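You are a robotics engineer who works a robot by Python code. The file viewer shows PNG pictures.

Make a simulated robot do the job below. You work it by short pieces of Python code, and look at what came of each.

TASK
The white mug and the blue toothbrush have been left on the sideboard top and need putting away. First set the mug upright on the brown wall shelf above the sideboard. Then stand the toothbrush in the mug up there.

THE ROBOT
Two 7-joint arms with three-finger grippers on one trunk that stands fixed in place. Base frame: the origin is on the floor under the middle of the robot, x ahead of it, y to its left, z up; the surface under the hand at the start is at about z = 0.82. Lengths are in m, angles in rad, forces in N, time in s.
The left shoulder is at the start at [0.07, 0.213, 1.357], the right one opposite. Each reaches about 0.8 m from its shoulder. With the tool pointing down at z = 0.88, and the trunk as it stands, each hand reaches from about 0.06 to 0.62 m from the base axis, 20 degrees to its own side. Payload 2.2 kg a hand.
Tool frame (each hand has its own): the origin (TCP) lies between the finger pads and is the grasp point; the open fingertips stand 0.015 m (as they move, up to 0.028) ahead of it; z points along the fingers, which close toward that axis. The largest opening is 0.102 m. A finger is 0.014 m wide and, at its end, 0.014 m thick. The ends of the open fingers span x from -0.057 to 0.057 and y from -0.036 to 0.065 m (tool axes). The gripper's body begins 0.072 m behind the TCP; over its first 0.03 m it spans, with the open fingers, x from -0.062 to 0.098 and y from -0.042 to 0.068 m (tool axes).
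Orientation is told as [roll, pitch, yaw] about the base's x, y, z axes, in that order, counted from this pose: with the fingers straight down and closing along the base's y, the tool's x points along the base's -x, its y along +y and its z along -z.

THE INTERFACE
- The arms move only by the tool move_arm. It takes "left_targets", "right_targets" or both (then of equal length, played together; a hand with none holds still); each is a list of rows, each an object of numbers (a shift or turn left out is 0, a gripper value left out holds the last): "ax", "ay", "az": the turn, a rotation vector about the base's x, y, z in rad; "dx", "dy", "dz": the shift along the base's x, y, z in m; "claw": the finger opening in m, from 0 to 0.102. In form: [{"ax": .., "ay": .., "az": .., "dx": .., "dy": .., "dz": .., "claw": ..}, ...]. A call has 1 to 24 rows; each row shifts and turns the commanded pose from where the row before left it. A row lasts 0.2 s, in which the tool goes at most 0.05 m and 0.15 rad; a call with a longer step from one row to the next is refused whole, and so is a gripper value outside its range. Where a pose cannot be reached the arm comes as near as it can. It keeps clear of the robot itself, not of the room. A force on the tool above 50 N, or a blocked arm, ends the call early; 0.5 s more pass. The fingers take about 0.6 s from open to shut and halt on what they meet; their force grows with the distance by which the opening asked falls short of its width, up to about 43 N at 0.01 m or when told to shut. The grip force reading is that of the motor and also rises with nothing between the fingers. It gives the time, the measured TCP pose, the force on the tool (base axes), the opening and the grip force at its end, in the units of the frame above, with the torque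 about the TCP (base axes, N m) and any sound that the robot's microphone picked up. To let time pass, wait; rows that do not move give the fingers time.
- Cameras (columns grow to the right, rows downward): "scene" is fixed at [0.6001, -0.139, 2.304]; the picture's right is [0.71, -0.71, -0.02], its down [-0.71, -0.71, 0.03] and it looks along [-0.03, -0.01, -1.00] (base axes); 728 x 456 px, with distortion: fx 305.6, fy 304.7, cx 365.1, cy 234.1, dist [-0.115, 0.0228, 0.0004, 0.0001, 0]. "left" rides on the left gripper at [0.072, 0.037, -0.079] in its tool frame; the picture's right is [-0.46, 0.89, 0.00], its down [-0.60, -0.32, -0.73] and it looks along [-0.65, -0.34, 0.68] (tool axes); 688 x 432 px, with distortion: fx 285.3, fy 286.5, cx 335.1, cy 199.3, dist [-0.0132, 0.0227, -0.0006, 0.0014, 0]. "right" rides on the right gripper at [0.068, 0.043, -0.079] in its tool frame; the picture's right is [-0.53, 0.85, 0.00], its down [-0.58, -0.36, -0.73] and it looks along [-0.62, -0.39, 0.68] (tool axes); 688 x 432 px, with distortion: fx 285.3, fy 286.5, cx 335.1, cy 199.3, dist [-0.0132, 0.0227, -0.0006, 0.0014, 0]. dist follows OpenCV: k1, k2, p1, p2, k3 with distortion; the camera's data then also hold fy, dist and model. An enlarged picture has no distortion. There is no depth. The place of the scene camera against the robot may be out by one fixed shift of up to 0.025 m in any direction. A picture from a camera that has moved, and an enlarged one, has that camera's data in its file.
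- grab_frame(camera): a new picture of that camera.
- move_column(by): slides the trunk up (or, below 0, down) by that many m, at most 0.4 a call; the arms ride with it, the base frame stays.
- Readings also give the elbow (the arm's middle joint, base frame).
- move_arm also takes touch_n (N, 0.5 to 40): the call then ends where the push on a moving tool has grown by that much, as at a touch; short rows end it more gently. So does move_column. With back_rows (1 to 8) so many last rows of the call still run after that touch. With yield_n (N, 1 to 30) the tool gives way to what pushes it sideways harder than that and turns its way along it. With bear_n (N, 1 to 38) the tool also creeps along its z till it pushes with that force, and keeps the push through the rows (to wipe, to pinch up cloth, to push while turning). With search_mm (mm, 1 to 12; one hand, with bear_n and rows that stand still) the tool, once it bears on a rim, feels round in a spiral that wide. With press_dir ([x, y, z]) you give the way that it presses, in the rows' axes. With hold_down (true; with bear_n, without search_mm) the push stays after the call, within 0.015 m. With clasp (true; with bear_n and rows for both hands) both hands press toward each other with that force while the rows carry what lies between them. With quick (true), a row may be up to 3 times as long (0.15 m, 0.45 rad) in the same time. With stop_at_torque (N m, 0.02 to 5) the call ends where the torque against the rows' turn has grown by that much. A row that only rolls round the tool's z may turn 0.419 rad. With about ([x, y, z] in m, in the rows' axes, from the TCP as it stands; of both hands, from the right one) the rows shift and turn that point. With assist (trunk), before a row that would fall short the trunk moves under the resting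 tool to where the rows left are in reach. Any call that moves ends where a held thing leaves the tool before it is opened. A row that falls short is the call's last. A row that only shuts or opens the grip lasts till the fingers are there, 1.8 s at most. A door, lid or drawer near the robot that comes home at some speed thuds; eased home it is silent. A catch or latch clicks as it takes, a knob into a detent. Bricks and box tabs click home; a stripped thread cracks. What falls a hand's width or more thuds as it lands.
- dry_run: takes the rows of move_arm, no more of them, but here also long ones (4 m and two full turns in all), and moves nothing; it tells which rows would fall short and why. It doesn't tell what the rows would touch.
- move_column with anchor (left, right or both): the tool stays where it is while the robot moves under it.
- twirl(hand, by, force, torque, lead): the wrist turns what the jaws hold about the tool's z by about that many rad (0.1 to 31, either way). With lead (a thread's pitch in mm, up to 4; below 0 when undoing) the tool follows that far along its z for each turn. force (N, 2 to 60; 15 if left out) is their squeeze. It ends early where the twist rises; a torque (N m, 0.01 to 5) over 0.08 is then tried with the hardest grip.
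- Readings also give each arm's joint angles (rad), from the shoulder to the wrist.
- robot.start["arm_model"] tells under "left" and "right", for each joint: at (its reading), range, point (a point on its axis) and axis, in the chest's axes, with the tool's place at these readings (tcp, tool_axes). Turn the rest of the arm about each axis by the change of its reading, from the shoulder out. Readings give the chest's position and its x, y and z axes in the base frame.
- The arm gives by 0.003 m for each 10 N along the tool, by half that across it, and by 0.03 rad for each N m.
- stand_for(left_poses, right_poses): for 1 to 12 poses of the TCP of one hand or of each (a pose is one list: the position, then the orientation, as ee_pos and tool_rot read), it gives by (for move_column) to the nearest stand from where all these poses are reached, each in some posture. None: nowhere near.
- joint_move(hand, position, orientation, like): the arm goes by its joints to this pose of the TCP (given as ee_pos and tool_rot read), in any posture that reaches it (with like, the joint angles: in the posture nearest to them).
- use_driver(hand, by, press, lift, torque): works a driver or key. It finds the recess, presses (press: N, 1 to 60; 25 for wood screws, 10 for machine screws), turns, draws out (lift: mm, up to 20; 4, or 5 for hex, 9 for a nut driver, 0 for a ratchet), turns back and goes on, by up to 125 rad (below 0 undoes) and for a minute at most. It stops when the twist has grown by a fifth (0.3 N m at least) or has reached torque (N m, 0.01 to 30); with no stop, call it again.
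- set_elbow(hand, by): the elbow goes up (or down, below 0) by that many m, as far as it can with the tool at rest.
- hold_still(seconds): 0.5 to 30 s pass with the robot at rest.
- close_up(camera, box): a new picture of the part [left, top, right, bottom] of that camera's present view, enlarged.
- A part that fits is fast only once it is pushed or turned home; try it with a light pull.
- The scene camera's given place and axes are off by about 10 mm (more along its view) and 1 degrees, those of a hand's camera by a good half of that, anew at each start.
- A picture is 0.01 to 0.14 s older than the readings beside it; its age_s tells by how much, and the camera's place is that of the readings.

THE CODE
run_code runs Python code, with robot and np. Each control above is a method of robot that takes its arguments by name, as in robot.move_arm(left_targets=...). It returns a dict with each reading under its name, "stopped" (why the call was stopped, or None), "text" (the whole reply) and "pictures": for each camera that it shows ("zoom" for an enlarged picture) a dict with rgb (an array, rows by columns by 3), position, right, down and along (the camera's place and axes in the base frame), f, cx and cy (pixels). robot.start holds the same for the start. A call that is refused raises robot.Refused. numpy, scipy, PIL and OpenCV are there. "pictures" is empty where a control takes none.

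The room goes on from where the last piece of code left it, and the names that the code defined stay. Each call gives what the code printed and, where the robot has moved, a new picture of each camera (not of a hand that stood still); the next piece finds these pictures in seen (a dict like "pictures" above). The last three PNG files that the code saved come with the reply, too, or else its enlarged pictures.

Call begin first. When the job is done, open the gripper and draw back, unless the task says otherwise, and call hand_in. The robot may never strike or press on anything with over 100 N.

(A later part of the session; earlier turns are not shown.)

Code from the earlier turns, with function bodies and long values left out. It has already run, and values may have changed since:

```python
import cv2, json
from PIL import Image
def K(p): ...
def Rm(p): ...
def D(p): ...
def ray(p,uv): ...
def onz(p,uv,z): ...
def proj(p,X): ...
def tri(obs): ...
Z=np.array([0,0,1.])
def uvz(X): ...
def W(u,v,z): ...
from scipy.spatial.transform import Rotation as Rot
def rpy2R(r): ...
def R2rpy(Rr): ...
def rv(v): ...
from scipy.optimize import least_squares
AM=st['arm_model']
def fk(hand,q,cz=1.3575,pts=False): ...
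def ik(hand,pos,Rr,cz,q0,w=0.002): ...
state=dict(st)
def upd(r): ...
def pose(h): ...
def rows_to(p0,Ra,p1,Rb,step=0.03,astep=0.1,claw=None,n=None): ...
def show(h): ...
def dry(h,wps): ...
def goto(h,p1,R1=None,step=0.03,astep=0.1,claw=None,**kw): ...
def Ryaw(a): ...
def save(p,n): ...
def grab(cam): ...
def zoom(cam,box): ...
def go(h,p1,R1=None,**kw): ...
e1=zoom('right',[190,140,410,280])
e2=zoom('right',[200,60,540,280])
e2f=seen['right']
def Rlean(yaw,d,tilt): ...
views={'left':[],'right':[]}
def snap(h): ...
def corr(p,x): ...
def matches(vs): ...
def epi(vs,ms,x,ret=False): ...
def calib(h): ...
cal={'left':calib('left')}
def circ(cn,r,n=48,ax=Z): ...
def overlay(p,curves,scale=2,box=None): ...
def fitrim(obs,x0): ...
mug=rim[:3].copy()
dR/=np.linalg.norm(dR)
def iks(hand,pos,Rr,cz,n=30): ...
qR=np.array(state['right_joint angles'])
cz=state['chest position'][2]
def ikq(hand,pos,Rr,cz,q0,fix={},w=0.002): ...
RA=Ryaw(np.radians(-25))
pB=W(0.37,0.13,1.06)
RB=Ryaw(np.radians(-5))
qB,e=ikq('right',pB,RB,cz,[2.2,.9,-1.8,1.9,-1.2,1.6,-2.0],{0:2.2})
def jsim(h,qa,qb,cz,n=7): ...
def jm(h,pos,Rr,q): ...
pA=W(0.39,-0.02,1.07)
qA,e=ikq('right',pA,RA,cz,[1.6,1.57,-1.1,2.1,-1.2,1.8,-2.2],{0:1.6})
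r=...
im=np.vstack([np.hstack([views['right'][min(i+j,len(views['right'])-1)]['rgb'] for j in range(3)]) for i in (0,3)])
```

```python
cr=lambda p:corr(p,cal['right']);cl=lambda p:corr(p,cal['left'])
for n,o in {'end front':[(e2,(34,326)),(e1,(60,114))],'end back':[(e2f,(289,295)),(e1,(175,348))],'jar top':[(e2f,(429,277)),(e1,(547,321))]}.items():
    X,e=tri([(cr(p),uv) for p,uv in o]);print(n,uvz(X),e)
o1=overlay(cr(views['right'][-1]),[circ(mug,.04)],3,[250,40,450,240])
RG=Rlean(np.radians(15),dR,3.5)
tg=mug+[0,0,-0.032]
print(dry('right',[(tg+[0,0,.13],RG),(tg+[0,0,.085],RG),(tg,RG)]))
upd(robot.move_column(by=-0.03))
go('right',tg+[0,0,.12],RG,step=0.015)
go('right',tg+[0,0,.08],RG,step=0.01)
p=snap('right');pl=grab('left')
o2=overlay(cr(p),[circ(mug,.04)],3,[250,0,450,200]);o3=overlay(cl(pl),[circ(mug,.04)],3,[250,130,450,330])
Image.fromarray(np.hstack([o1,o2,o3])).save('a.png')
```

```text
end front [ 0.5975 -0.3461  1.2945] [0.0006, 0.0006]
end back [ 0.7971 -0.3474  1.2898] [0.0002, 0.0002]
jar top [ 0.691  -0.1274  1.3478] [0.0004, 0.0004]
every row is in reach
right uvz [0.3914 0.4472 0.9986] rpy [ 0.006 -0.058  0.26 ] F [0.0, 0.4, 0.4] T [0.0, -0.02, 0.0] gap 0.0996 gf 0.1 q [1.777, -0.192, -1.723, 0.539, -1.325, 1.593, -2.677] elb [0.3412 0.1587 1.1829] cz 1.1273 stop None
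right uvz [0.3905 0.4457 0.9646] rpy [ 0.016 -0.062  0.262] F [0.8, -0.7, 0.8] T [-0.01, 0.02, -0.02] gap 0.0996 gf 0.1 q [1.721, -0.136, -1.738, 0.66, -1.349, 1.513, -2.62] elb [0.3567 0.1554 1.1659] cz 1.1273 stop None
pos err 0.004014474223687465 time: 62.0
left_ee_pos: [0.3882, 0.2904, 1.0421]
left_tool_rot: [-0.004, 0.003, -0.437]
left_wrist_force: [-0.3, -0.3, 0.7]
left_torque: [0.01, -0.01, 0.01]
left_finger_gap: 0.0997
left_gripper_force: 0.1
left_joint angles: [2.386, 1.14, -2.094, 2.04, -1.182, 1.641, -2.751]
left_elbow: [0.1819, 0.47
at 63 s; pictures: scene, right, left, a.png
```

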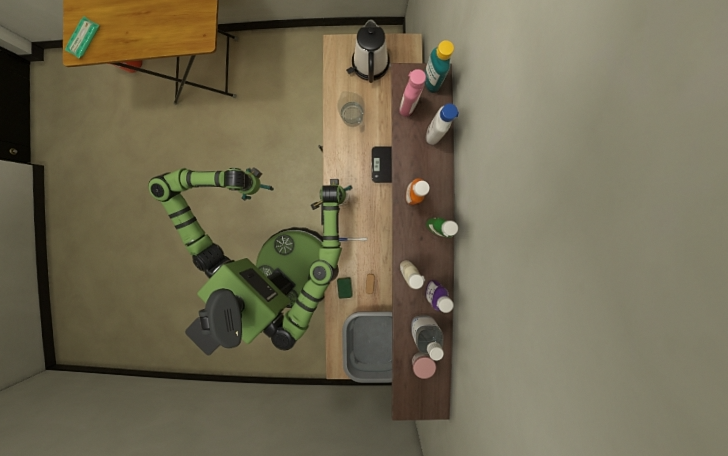

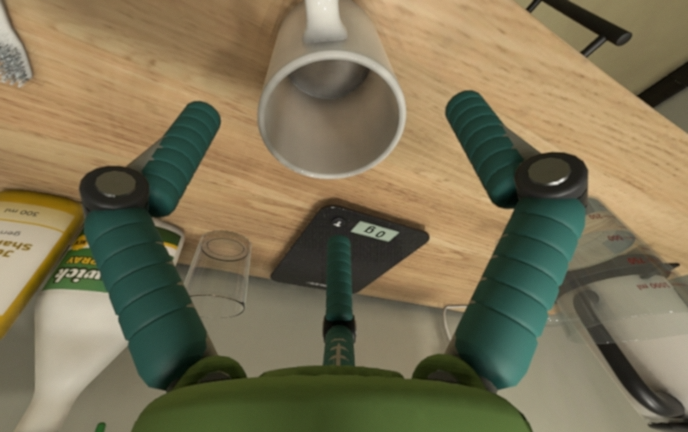

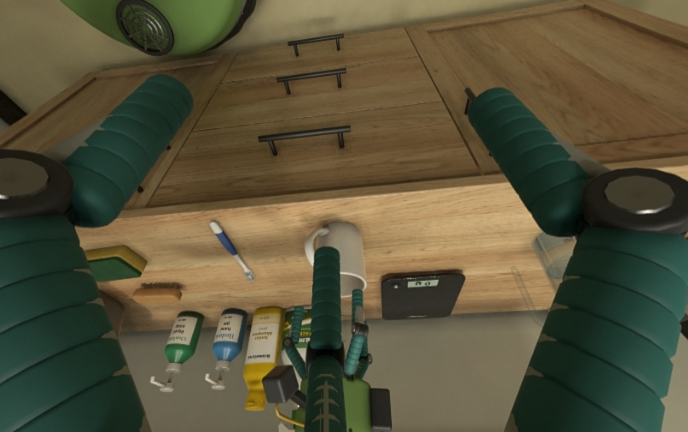

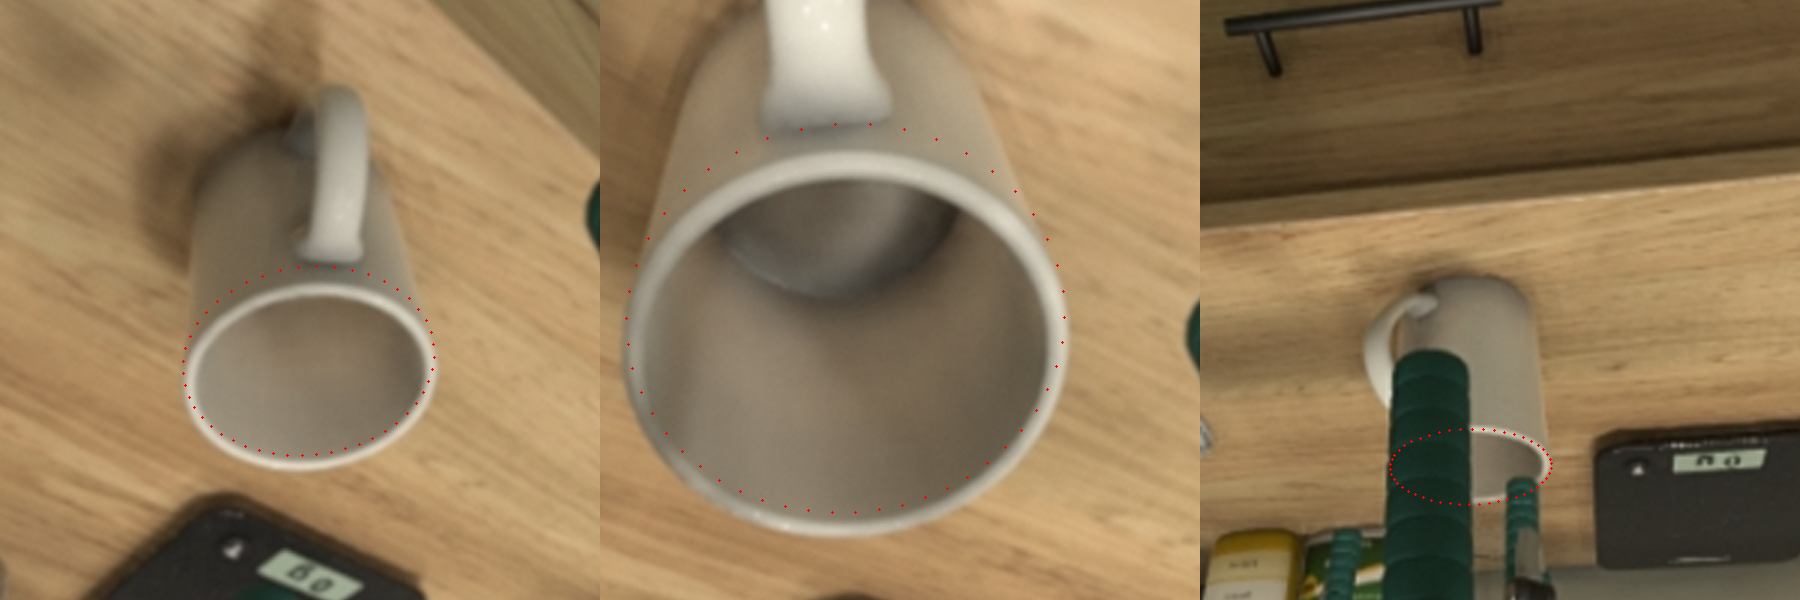

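```python
go('left',np.array([.40,.29,1.0]),Rlean(np.radians(-8),np.array([.6,-.8,0]),12))
r=go('right',tg+[0.001,0,0],RG,step=0.008,touch_n=4)
print(r['stopped'])
save(zoom('left',[150,100,400,330]),'a.png')
```

```text
left uvz [0.0791 0.4876 1.0017] rpy [-0.146 -0.151 -0.123] F [0.2, 0.0, 0.3] T [0.04, -0.04, 0.0] gap 0.0997 gf 0.1 q [2.318, 1.311, -2.115, 2.129, -1.299, 1.422, -2.501] elb [-0.2424  0.4615  1.1838] cz 1.1273 stop None
right uvz [0.394  0.4486 0.8785] rpy [ 0.008 -0.06   0.261] F [0.6, 0.0, 0.0] T [0.01, -0.02, 0.02] gap 0.0996 gf 0.1 q [1.569, -0.173, -1.791, 0.592, -1.41, 1.391, -2.646] elb [0.3516 0.1602 1.1184] cz 1.1273 stop None
None
at 68 s; pictures: scene, right, left, a.png
```

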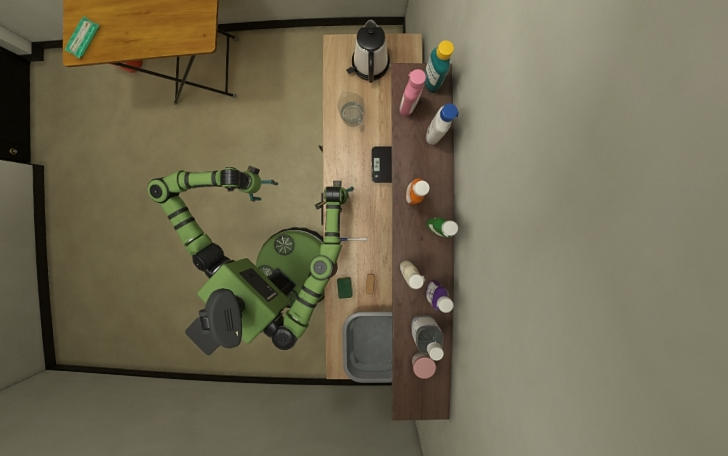

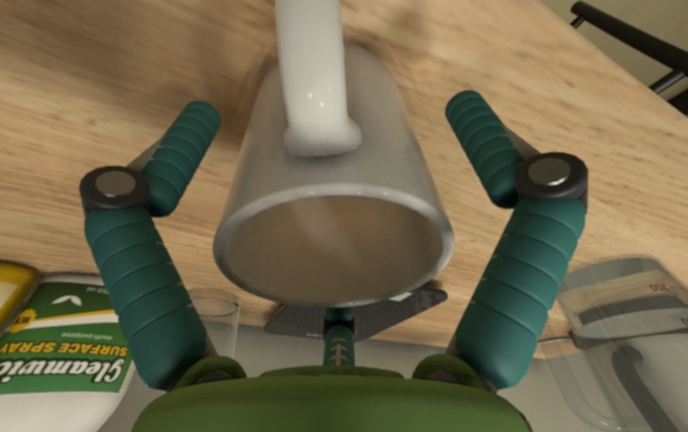

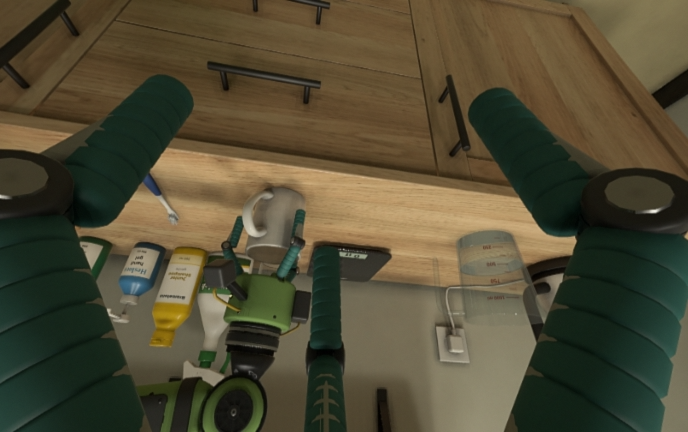

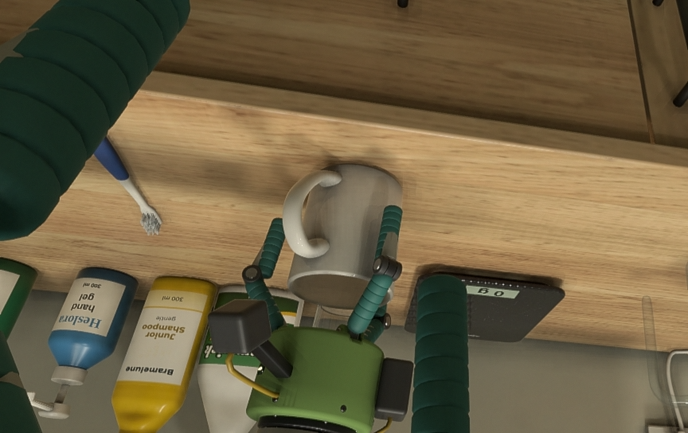

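```python
go('right',tg+[0.001,0,0.003],RG,step=0.004)
F0=upd(robot.hold_still(seconds=0.8));print(F0['right_mean force'])
r=upd(robot.move_arm(right_targets=[{'claw':c_} for c_ in (0.094,0.088,0.083,0.078,0.073,0.068)]+[{},{}]));show('right')
save(zoom('left',[200,150,360,330]),'a.png')
```

```text
right uvz [0.3915 0.4492 0.8836] rpy [ 0.006 -0.062  0.258] F [-0.7, -0.3, 0.5] T [0.01, 0.0, -0.01] gap 0.0996 gf 0.0 q [1.581, -0.161, -1.789, 0.623, -1.408, 1.395, -2.627] elb [0.3536 0.1583 1.1269] cz 1.1273 stop None
[-0.07, 0.01, -0.35]
right uvz [0.3909 0.4479 0.8848] rpy [ 0.007 -0.058  0.26 ] F [1.3, 0.5, 1.9] T [-0.02, 0.06, -0.01] gap 0.0749 gf 41.4 q [1.581, -0.164, -1.787, 0.614, -1.407, 1.401, -2.632] elb [0.3529 0.1617 1.1267] cz 1.1273 stop None
at 72 s; pictures: scene, right, a.png
```

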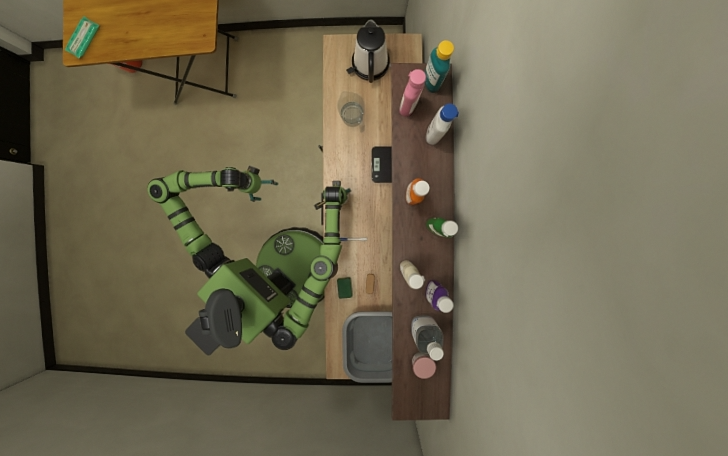

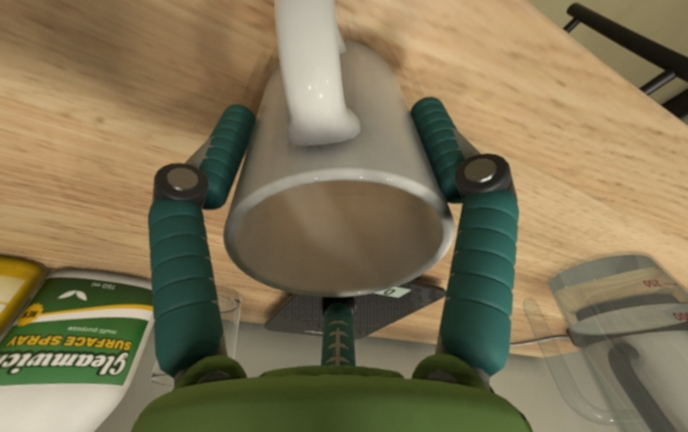

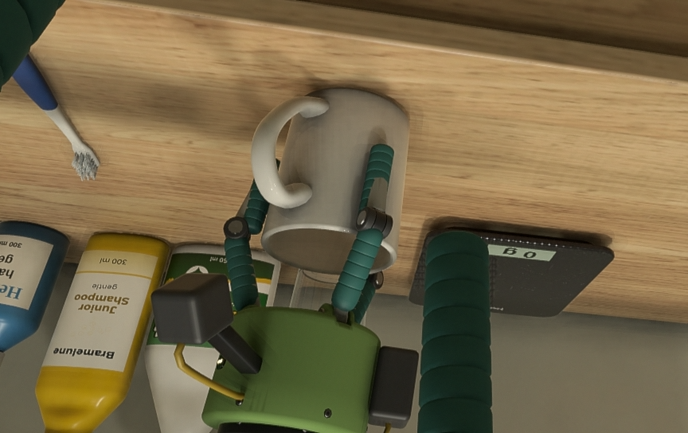

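```python
g0=grab('right');grasp_p,grasp_R=pose('right')
r=upd(robot.move_column(by=0.06));show('right')
r=upd(robot.hold_still(seconds=1));print(r['right_mean force'],r['right_torque'])
g1=grab('right');zl=zoom('left',[200,150,360,330]);save(zl,'a.png')
Image.fromarray(np.hstack([g0['rgb'][:330,180:500],g1['rgb'][:330,180:500]])).save('b.png')
```

```text
right uvz [0.3906 0.4482 0.9428] rpy [ 0.007 -0.058  0.26 ] F [-0.3, 0.2, -2.9] T [0.01, 0.01, -0.01] gap 0.0749 gf 40.8 q [1.59, -0.162, -1.806, 0.621, -1.388, 1.395, -2.628] elb [0.3545 0.1626 1.185 ] cz 1.1857 stop None
[0.31, 0.08, -3.27] [-0.02, -0.03, 0.01]
at 75 s; pictures: scene, right, left, a.png, b.png
```

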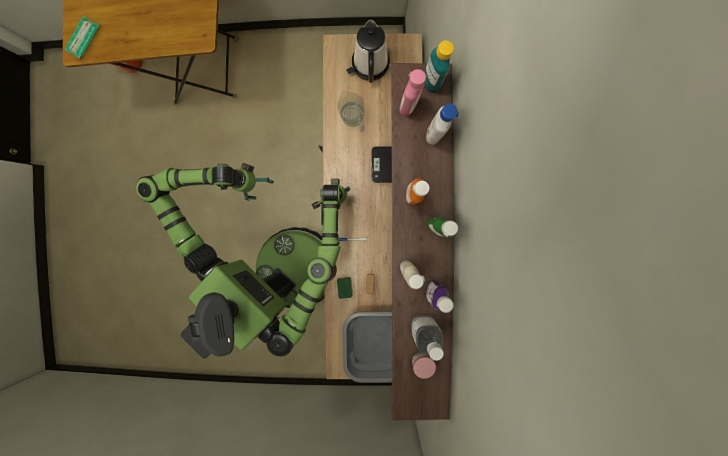

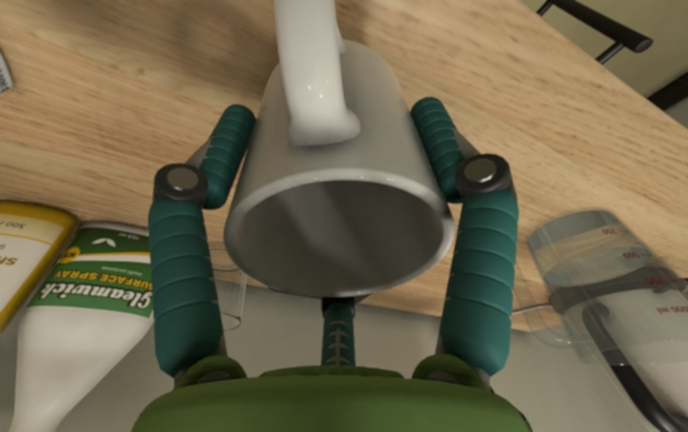

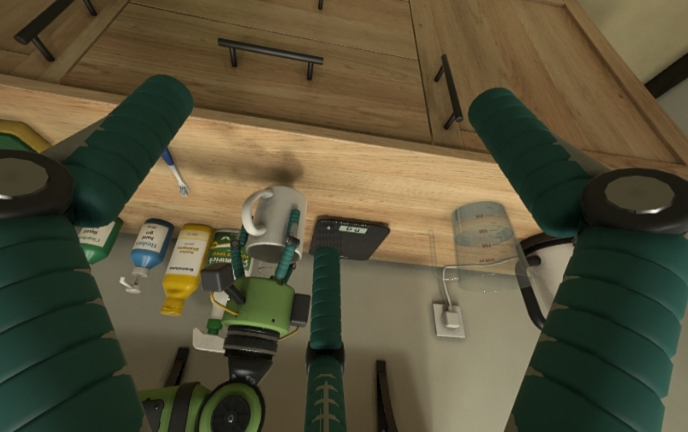

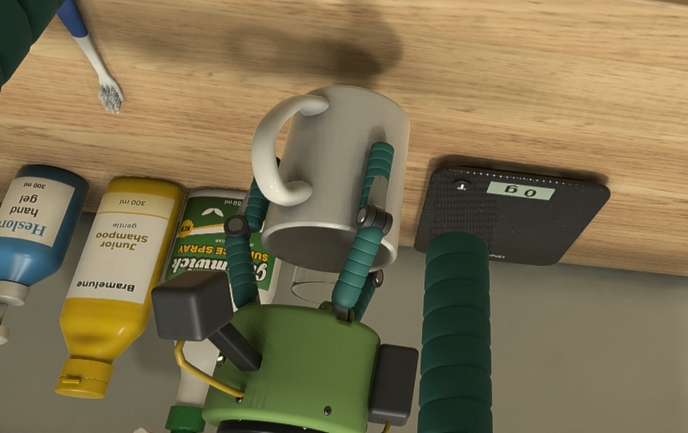

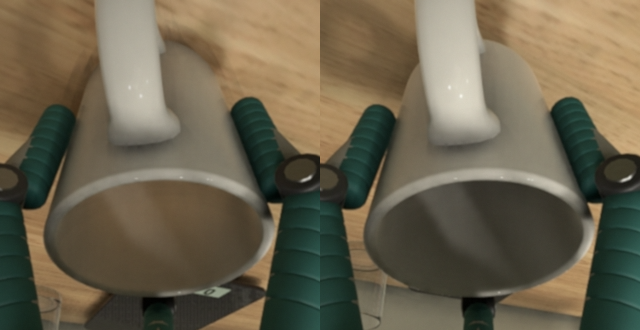

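```python
p,Rr=pose('right')
ims=[]
for ax in (Z,-Rr[:,2]):
    ims.append(overlay(cl(zl),[circ(p+ax*0.029,.04,ax=ax),circ(p-ax*0.062,.039,ax=ax)],2,[230,60,450,300]))
ims2=[]
for ax in (Z,-Rr[:,2]):
    ims2.append(overlay(cr(g1),[circ(p+ax*0.029,.04,ax=ax),circ(p-ax*0.062,.039,ax=ax)],2,[230,20,450,300]))
Image.fromarray(np.vstack([np.hstack(ims),np.hstack(ims2)])).save('c.png')
dzc=1.40-state['chest position'][2];print(dzc)
w1=(W(0.37,0.30,1.02),Ryaw(np.radians(0)))
w2=(W(0.38,0.10,1.08),Ryaw(np.radians(-25)))
w3=(W(0.43,-0.10,1.13),Ryaw(np.radians(-55)))
w4=(W(0.50,-0.22,1.40-dzc),Ryaw(np.radians(-75)))
w5=(W(0.67,-0.255,1.39-dzc),Ryaw(np.radians(-75)))
w6=(W(0.67,-0.255,1.35-dzc),Ryaw(np.radians(-75)))
print(dry('right',[w1,w2,w3,w4,w5,w6]))
```

```text
0.21439999999999992
every row is in reach
at 75 s; pictures: scene, c.png
```

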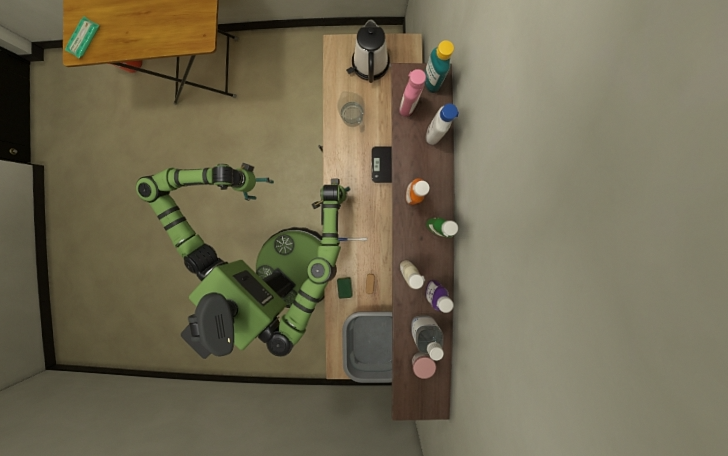

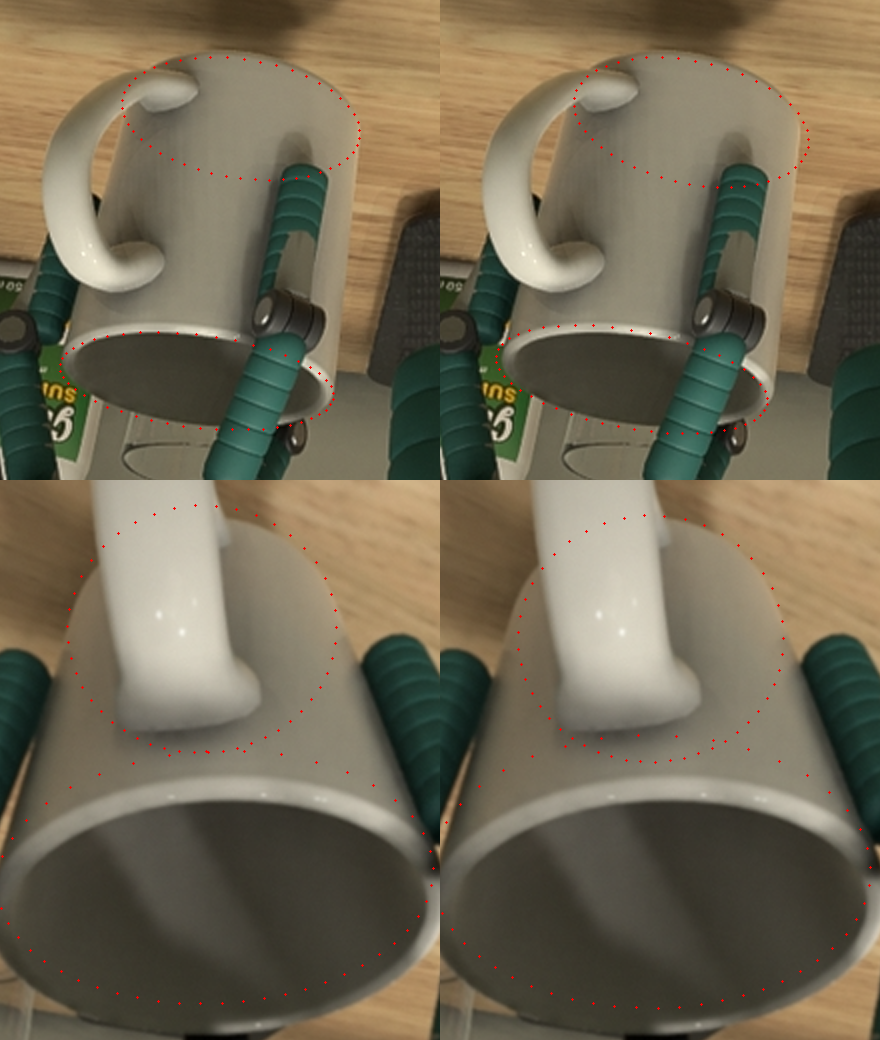

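View /workdir/runs/start0/c.png

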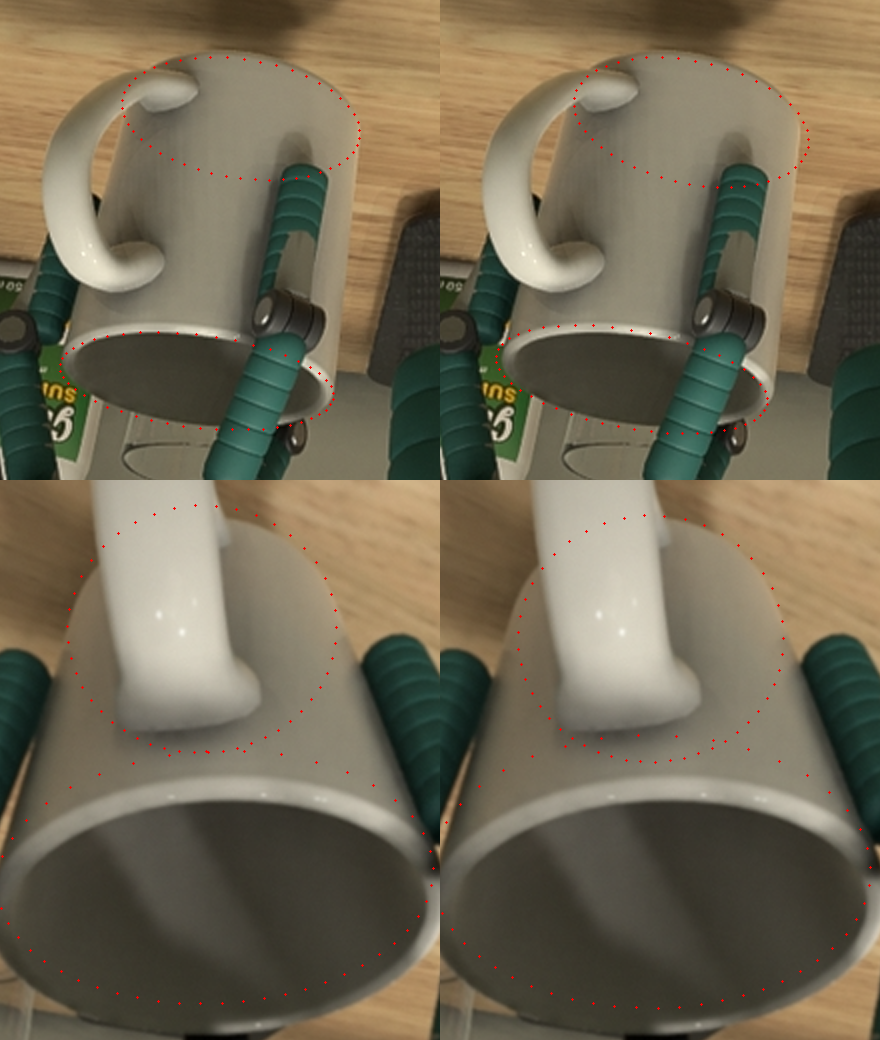

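```python
Rm_=lambda d: rv([0,0,np.radians(d)])@grasp_R
go('right',W(0.385,0.42,0.99),Rm_(-3),step=0.015)
go('right',W(0.37,0.30,1.03),Rm_(-15),step=0.025,astep=0.06)
go('right',W(0.38,0.10,1.08),Rm_(-40),step=0.025,astep=0.06)
r=upd(robot.move_column(by=1.398-state['chest position'][2]));show('right');print(r['trunk travel left (down, up)'])
print(dry('right',[(W(0.43,-0.10,1.35),Rm_(-70)),(W(0.50,-0.22,1.40),Rm_(-90)),(W(0.67,-0.255,1.395),Rm_(-90)),(W(0.67,-0.255,1.345),Rm_(-90))]))
```

```text
right uvz [0.384  0.4182 0.9898] rpy [ 0.009 -0.062  0.211] F [-0.4, 0.0, -3.4] T [0.0, -0.03, -0.01] gap 0.0749 gf 40.8 q [1.714, 0.012, -1.78, 0.983, -1.37, 1.429, -2.403] elb [0.3938 0.1295 1.221 ] cz 1.1856 stop None
right uvz [0.3697 0.3001 1.0309] rpy [ 0.012 -0.052  0.   ] F [-0.5, -0.1, -3.3] T [-0.01, -0.01, 0.02] gap 0.0749 gf 40.5 q [1.885, 0.403, -1.78, 1.691, -1.34, 1.428, -1.897] elb [0.4627 0.0281 1.267 ] cz 1.1859 stop None
right uvz [0.3806 0.0998 1.0801] rpy [ 0.002 -0.063 -0.44 ] F [0.6, 0.1, -3.1] T [-0.04, -0.04, 0.01] gap 0.0749 gf 40.6 q [2.152, 1.012, -1.784, 2.34, -1.218, 1.576, -1.408] elb [ 0.4808 -0.1626  1.2833] cz 1.1862 stop None
right uvz [0.3816 0.1012 1.2924] rpy [ 0.002 -0.063 -0.44 ] F [0.6, -0.8, -3.8] T [0.01, -0.02, -0.02] gap 0.0749 gf 40.8 q [2.154, 1.011, -1.785, 2.339, -1.216, 1.576, -1.41] elb [ 0.48   -0.1597  1.4932] cz 1.3973 stop None
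[-0.936, 0.004]
every row is in reach
at 83 s; pictures: scene, right, left
```

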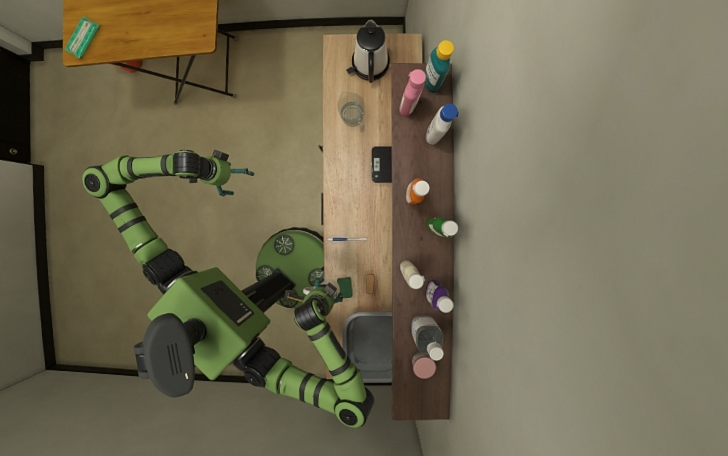

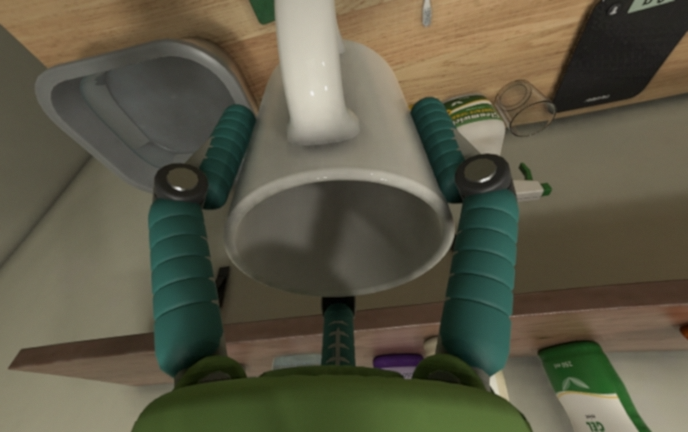

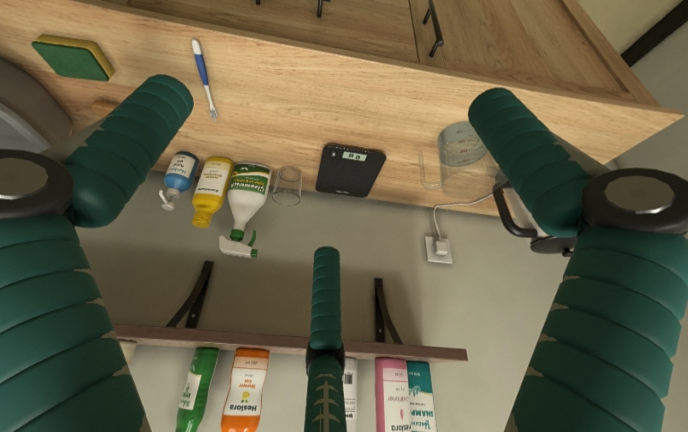

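```python
go('right',W(0.43,-0.10,1.35),Rm_(-70),step=0.02,astep=0.06)
go('right',W(0.50,-0.24,1.40),Rm_(-90),step=0.02,astep=0.06)
print(dry('right',[(W(0.67,-0.26,1.395),Rm_(-90)),(W(0.67,-0.26,1.345),Rm_(-90))]))
save(zoom('scene',[340,336,460,456]),'a.png')
```

```text
right uvz [ 0.4291 -0.1013  1.3485] rpy [ 0.008 -0.059 -0.959] F [-0.3, -0.1, -2.7] T [-0.04, 0.01, -0.01] gap 0.0749 gf 40.6 q [1.33, 1.829, -0.646, 2.384, -1.052, 1.97, -1.503] elb [ 0.3716 -0.3487  1.4333] cz 1.3989 stop None
right uvz [ 0.5026 -0.2407  1.3998] rpy [ 0.008 -0.056 -1.313] F [-0.3, 1.2, -2.1] T [-0.02, 0.0, -0.02] gap 0.0749 gf 40.1 q [1.012, 2.288, -0.644, 1.895, -1.107, 1.848, -1.986] elb [ 0.265  -0.3729  1.5147] cz 1.3981 stop None
every row is in reach
at 91 s; pictures: scene, right, a.png
```

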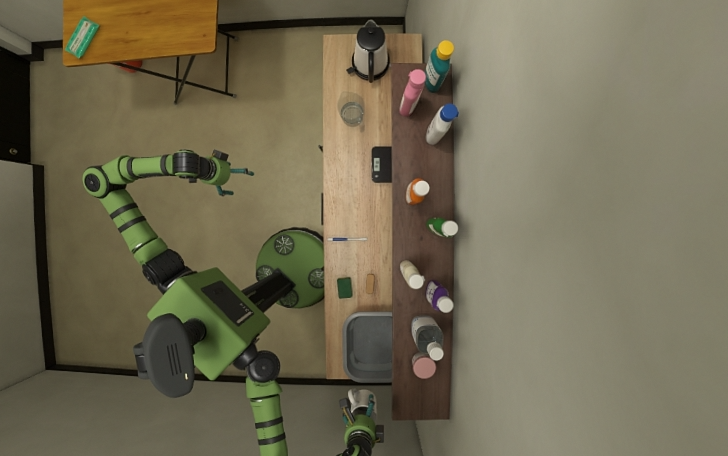

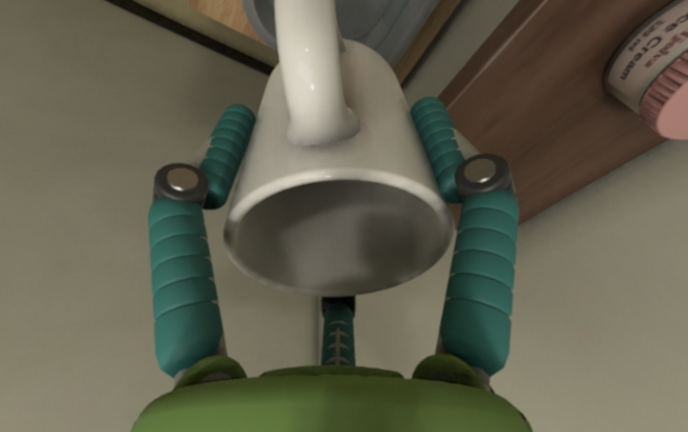

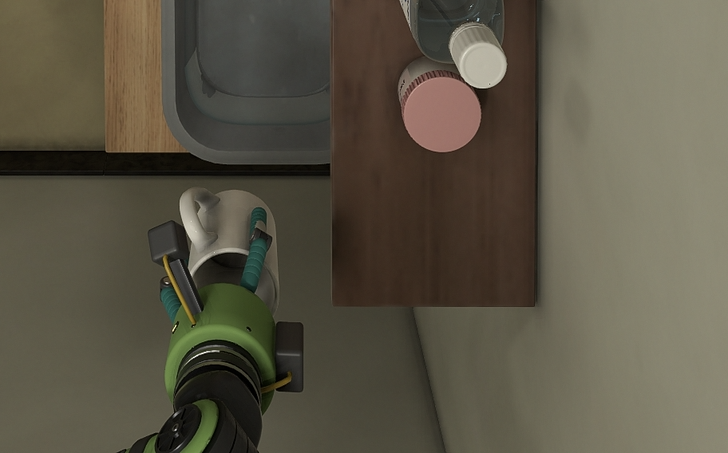

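```python
print(dry('right',[(W(0.68,-0.255,1.395),Rm_(-90)),(W(0.68,-0.255,1.335),Rm_(-90)),(W(0.68,-0.255,1.44),Rm_(-90))]))
r=go('right',W(0.68,-0.255,1.392),Rm_(-90),step=0.015)
if r is not None and not r['stopped']:
    print(upd(robot.hold_still(seconds=0.8))['right_mean force'])
    save(zoom('scene',[360,336,480,456]),'a.png')
    r=go('right',W(0.68,-0.255,1.335),Rm_(-90),step=0.003,touch_n=3)
    print(upd(robot.hold_still(seconds=0.8))['right_mean force']);show('right')
    save(zoom('scene',[360,336,480,456]),'b.png')
```

```text
every row is in reach
right uvz [ 0.6783 -0.2538  1.3924] rpy [ 0.009 -0.058 -1.31 ] F [-0.6, -0.1, -3.8] T [-0.03, -0.01, -0.02] gap 0.0749 gf 40.5 q [0.14, 2.044, -0.168, 1.047, -1.187, 1.74, -2.388] elb [ 0.3992 -0.2857  1.532 ] cz 1.3984 stop None
[0.24, 0.01, -2.75]
STOP time: 98.0
left_ee_pos: [0.3995, 0.2893, 1.2713]
left_tool_rot: [-0.146, -0.154, -0.122]
left_wrist_force: [-0.6, 0.7, -0.3]
left_torque: [-0.02, 0.0, 0.0]
left_finger_gap: 0.0997
left_gripper_force: 0.1
left_joint angles: [2.318, 1.311, -2.11, 2.128, -1.295, 1.426, -2.503]
left_elbow: [0.1539, 0.4977, 1.455]
right_ee_pos: [0.299, -0.66, 1.355]
right_tool_rot: [0.008, -0.051, -1.31]
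right_wrist_force: [-0.2, 1.2, -1.1]
right_torque: [0.02, 0.02, -0.03]
right_finger_gap: 0.0749
right_gripper_force: 40.0
right_joint angles: [0.25, 1.984, -0.281, 1.145, -1.232, 1.681, -2.342]
right_elbow: [0.0667, -0.4921, 1.5142]
right joints allow a turn about the tool's z of: [5.934, -0.698]
trunk travel left (down, up): [-0.936, 0.004]
chest position: [0.0003, -0.0009, 1.3983]
chest axes: [[1.0, 0.0, -0.0002], [0.0, 1.0, 0.0004], [0.0002, -0.0004, 1.0]]
stopped in row 15 (right hand): the force on the tool changed by as much as was asked; the commanded pose now lies on the row's line, as far along as the tool got
right uvz [ 0.6781 -0.2553  1.355 ] rpy [ 0.008 -0.051 -1.31 ] F [-0.2, 1.2, -1.1] T [0.02, 0.02, -0.03] gap 0.0749 gf 40.0 q [0.25, 1.984, -0.281, 1.145, -1.232, 1.681, -2.342] elb [ 0.3951 -0.3008  1.5142] cz 1.3983 stop stopped in row 15 (right hand): the force on the tool changed by as much as was asked; the commanded pose now lies on the row's line, as far along as the tool got
pos err 0.02009035144047991 time: 98.0
left_ee_pos: [0.3995, 0.2893, 1.2713]
left_tool_rot: [-0.146, -0.154, -0.122]
left_wrist_force: [-0.6, 0.7, -0.3]
left_torque: [-0.02, 0.0, 0.0]
left_finger_gap: 0.0997
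left_gripper_force: 0.1
left_joint angles: [2.318, 1.311, -2.11, 2.128, -1.295, 1.426, -2.503]
left_elbow: [0.1539, 0.49
[0.11, 0.1, -2.13]
right uvz [ 0.6784 -0.2554  1.3551] rpy [ 0.009 -0.057 -1.313] F [-0.2, -0.6, -2.4] T [-0.02, 0.01, 0.03] gap 0.0749 gf 41.2 q [0.251, 1.984, -0.283, 1.147, -1.234, 1.677, -2.34] elb [ 0.3974 -0.3005  1.5164] cz 1.3984 stop None
at 99 s; pictures: scene, right, a.png, b.png
```

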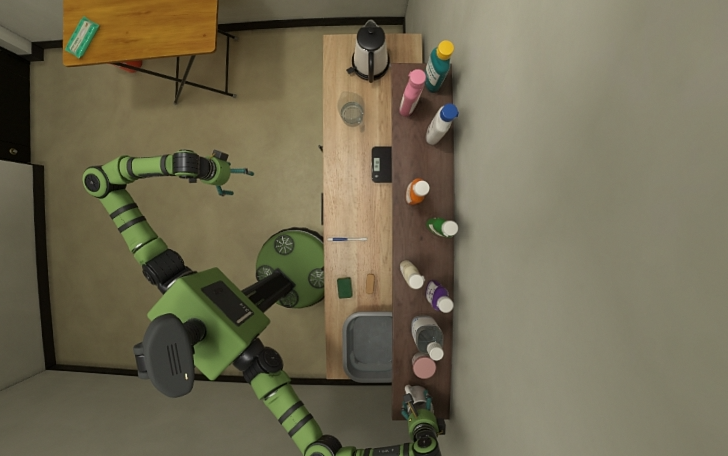

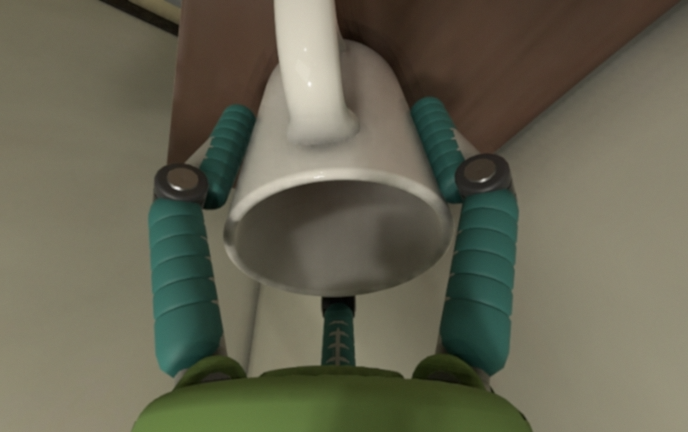

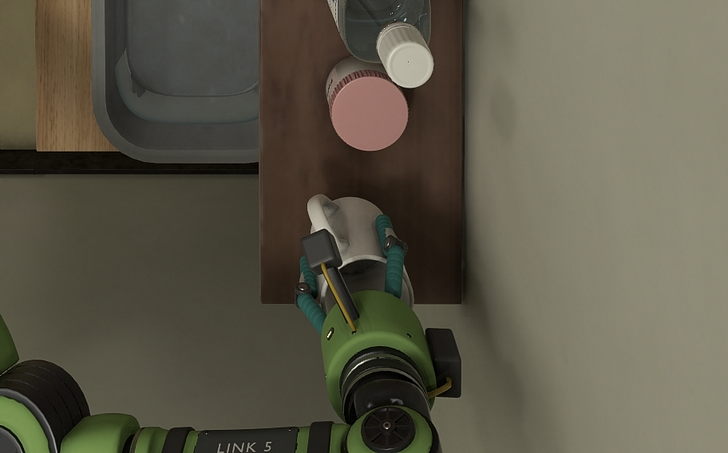

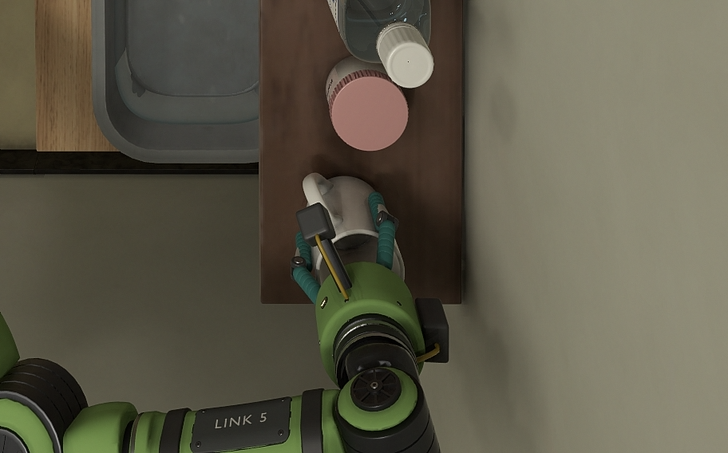

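```python
for i in range(3):
    r=upd(robot.move_arm(right_targets=[{'dz':-0.0008},{},{},{}]));f=r['right_mean force'];print(f,r['right_ee_pos'])
    if f[2]>-0.7: break
r=upd(robot.move_arm(right_targets=[{'claw':c_} for c_ in (0.074,0.078,0.082,0.088,0.095,0.102)]+[{},{}]));show('right')
mugS=pose('right')[0].copy();mugS[2]=1.29+0.093
```

```text
[-0.24, 0.08, -1.24] [0.2992, -0.6605, 1.3551]
[0.21, -0.63, 0.34] [0.2992, -0.6605, 1.3551]
right uvz [ 0.6791 -0.2557  1.3531] rpy [ 0.002 -0.058 -1.31 ] F [-0.1, 0.1, -0.3] T [-0.03, 0.01, -0.01] gap 0.0997 gf 0.1 q [0.243, 1.983, -0.281, 1.147, -1.237, 1.676, -2.34] elb [ 0.3966 -0.3019  1.5156] cz 1.3984 stop None
at 103 s; pictures: scene, right
```

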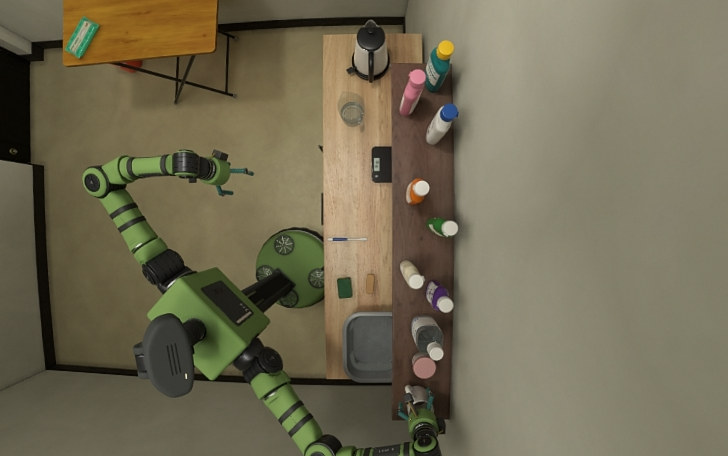

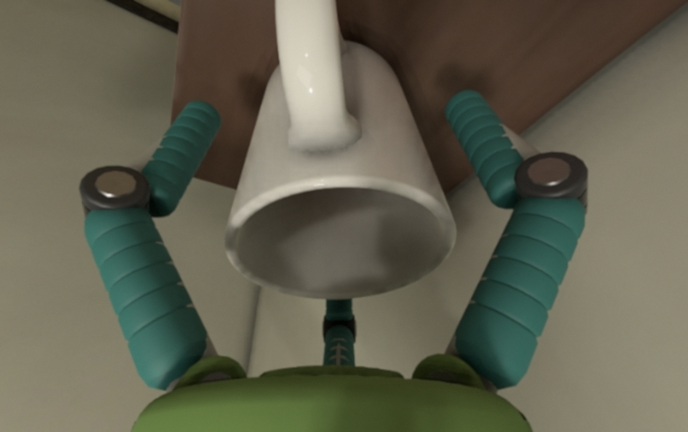

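```python
r=go('right',W(0.679,-0.2555,1.435),Rm_(-90),step=0.006,touch_n=4)
if r is not None and not r['stopped']:
    s1=snap('right')
    go('right',W(0.56,-0.22,1.46),Ryaw(np.radians(-55)),step=0.015,astep=0.06)
    s2_=snap('right')
    save(zoom('scene',[360,336,480,456]),'a.png')
```

```text
right uvz [ 0.6796 -0.2532  1.4351] rpy [ 0.011 -0.052 -1.313] F [-0.9, -0.5, -0.4] T [-0.06, 0.0, 0.03] gap 0.0997 gf 0.0 q [-0.019, 2.121, -0.051, 0.86, -1.121, 1.82, -2.484] elb [ 0.4062 -0.2596  1.554 ] cz 1.3984 stop None
right uvz [ 0.5588 -0.2212  1.461 ] rpy [ 0.001 -0.006 -0.96 ] F [-0.2, -0.7, -0.7] T [-0.01, 0.01, -0.02] gap 0.0997 gf 0.0 q [0.546, 2.264, -0.342, 1.487, -0.991, 1.885, -2.478] elb [ 0.3154 -0.3234  1.5736] cz 1.4002 stop None
at 111 s; pictures: scene, right, a.png
```

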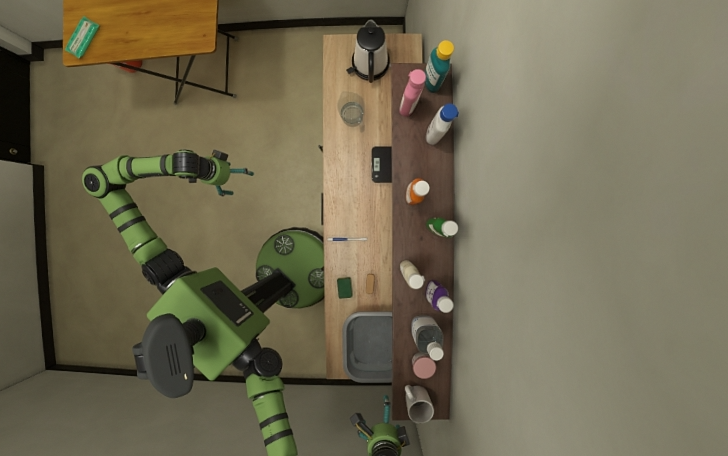

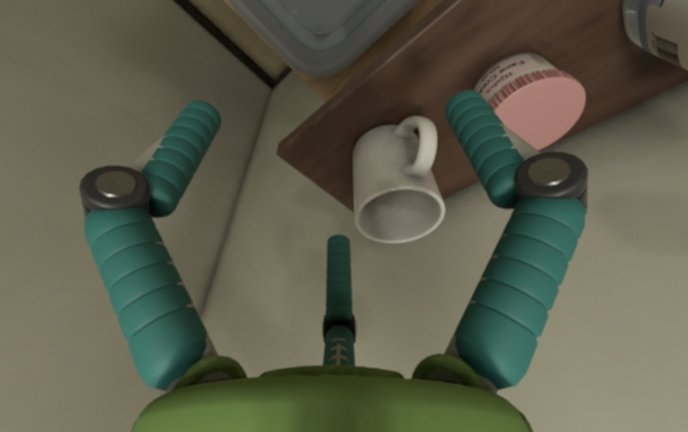

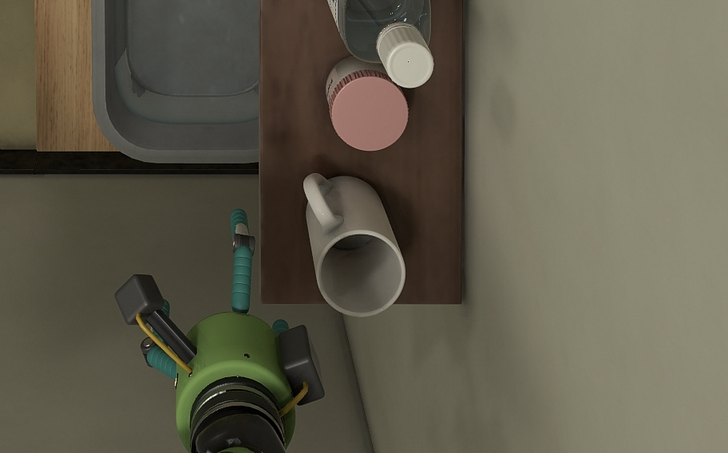

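```python
vs=views['right'][:6];ms=matches(vs)
heldc=np.array(grasp_p)+[0,0,0.913-grasp_p[2]]
rimobs=[(views['right'][5],mug,[(311.5,165),(396,162),(352,197),(355,134)]),(views['right'][6],mug,[(258,113),(406,113),(331,179),(331,50.5)]),(g0,heldc,[(224,230),(453,228),(335,296),(337,168)]),(s2_,mugS,[(354.5,214),(445.5,212),(399,243),(401,184)])]
def f(x):
    out=[]
    for p,cn,uvs in rimobs:
        q=corr(p,x)
        for uv in uvs: out.append((np.linalg.norm(onz(q,uv,cn[2])[:2]-cn[:2])-.04)/0.0003)
    e=epi(vs,ms,x);e=np.sign(e)*np.sqrt(np.log1p((e/.7)**2))*.7
    return np.r_[out,e]
s=least_squares(f,cal['right'],x_scale=.01);print(s.x,(s.fun[:16]*.3).round(1),np.median(abs(epi(vs,ms,s.x))))
cal['right']=s.x
Image.fromarray(np.hstack([cv2.resize(views['right'][i]['rgb'][0:260,230:470],None,fx=2.5,fy=2.5,interpolation=cv2.INTER_CUBIC) for i in (0,1,2)])).save('a.png')
print(dry('right',[(W(0.45,-0.15,1.38),Ryaw(np.radians(-70))),(W(0.42,-0.05,1.32),Ryaw(np.radians(-70))),(W(0.38,0.10,1.27),Ryaw(np.radians(-70))),(W(0.40,0.25,1.22),Ryaw(np.radians(-110))),(W(0.44,0.25,1.2),Ryaw(np.radians(-165))),(W(0.44,0.25,1.05),Ryaw(np.radians(-165)))]))
```

```text
[-0.0006 -0.0006 -0.0092  0.0031  0.0022 -0.005 ] [-0.3 -0.4  1.8 -0.8 -0.6 -0.7  0.3 -0.7 -0.2 -0.8  1.7  0.5  0.2  1.6
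 -1.4  4.4] 0.5635966540255797
right hand would fall short: row 4, 5, 6 (row 4: joint 1, 2 at its end (1 is at the shoulder); short by 0.015 m and 0.052 rad; another posture of the arm reaches the last pose; with assist the robot looks for a place from which the rows are in reach)
at 111 s; pictures: scene, a.png
```

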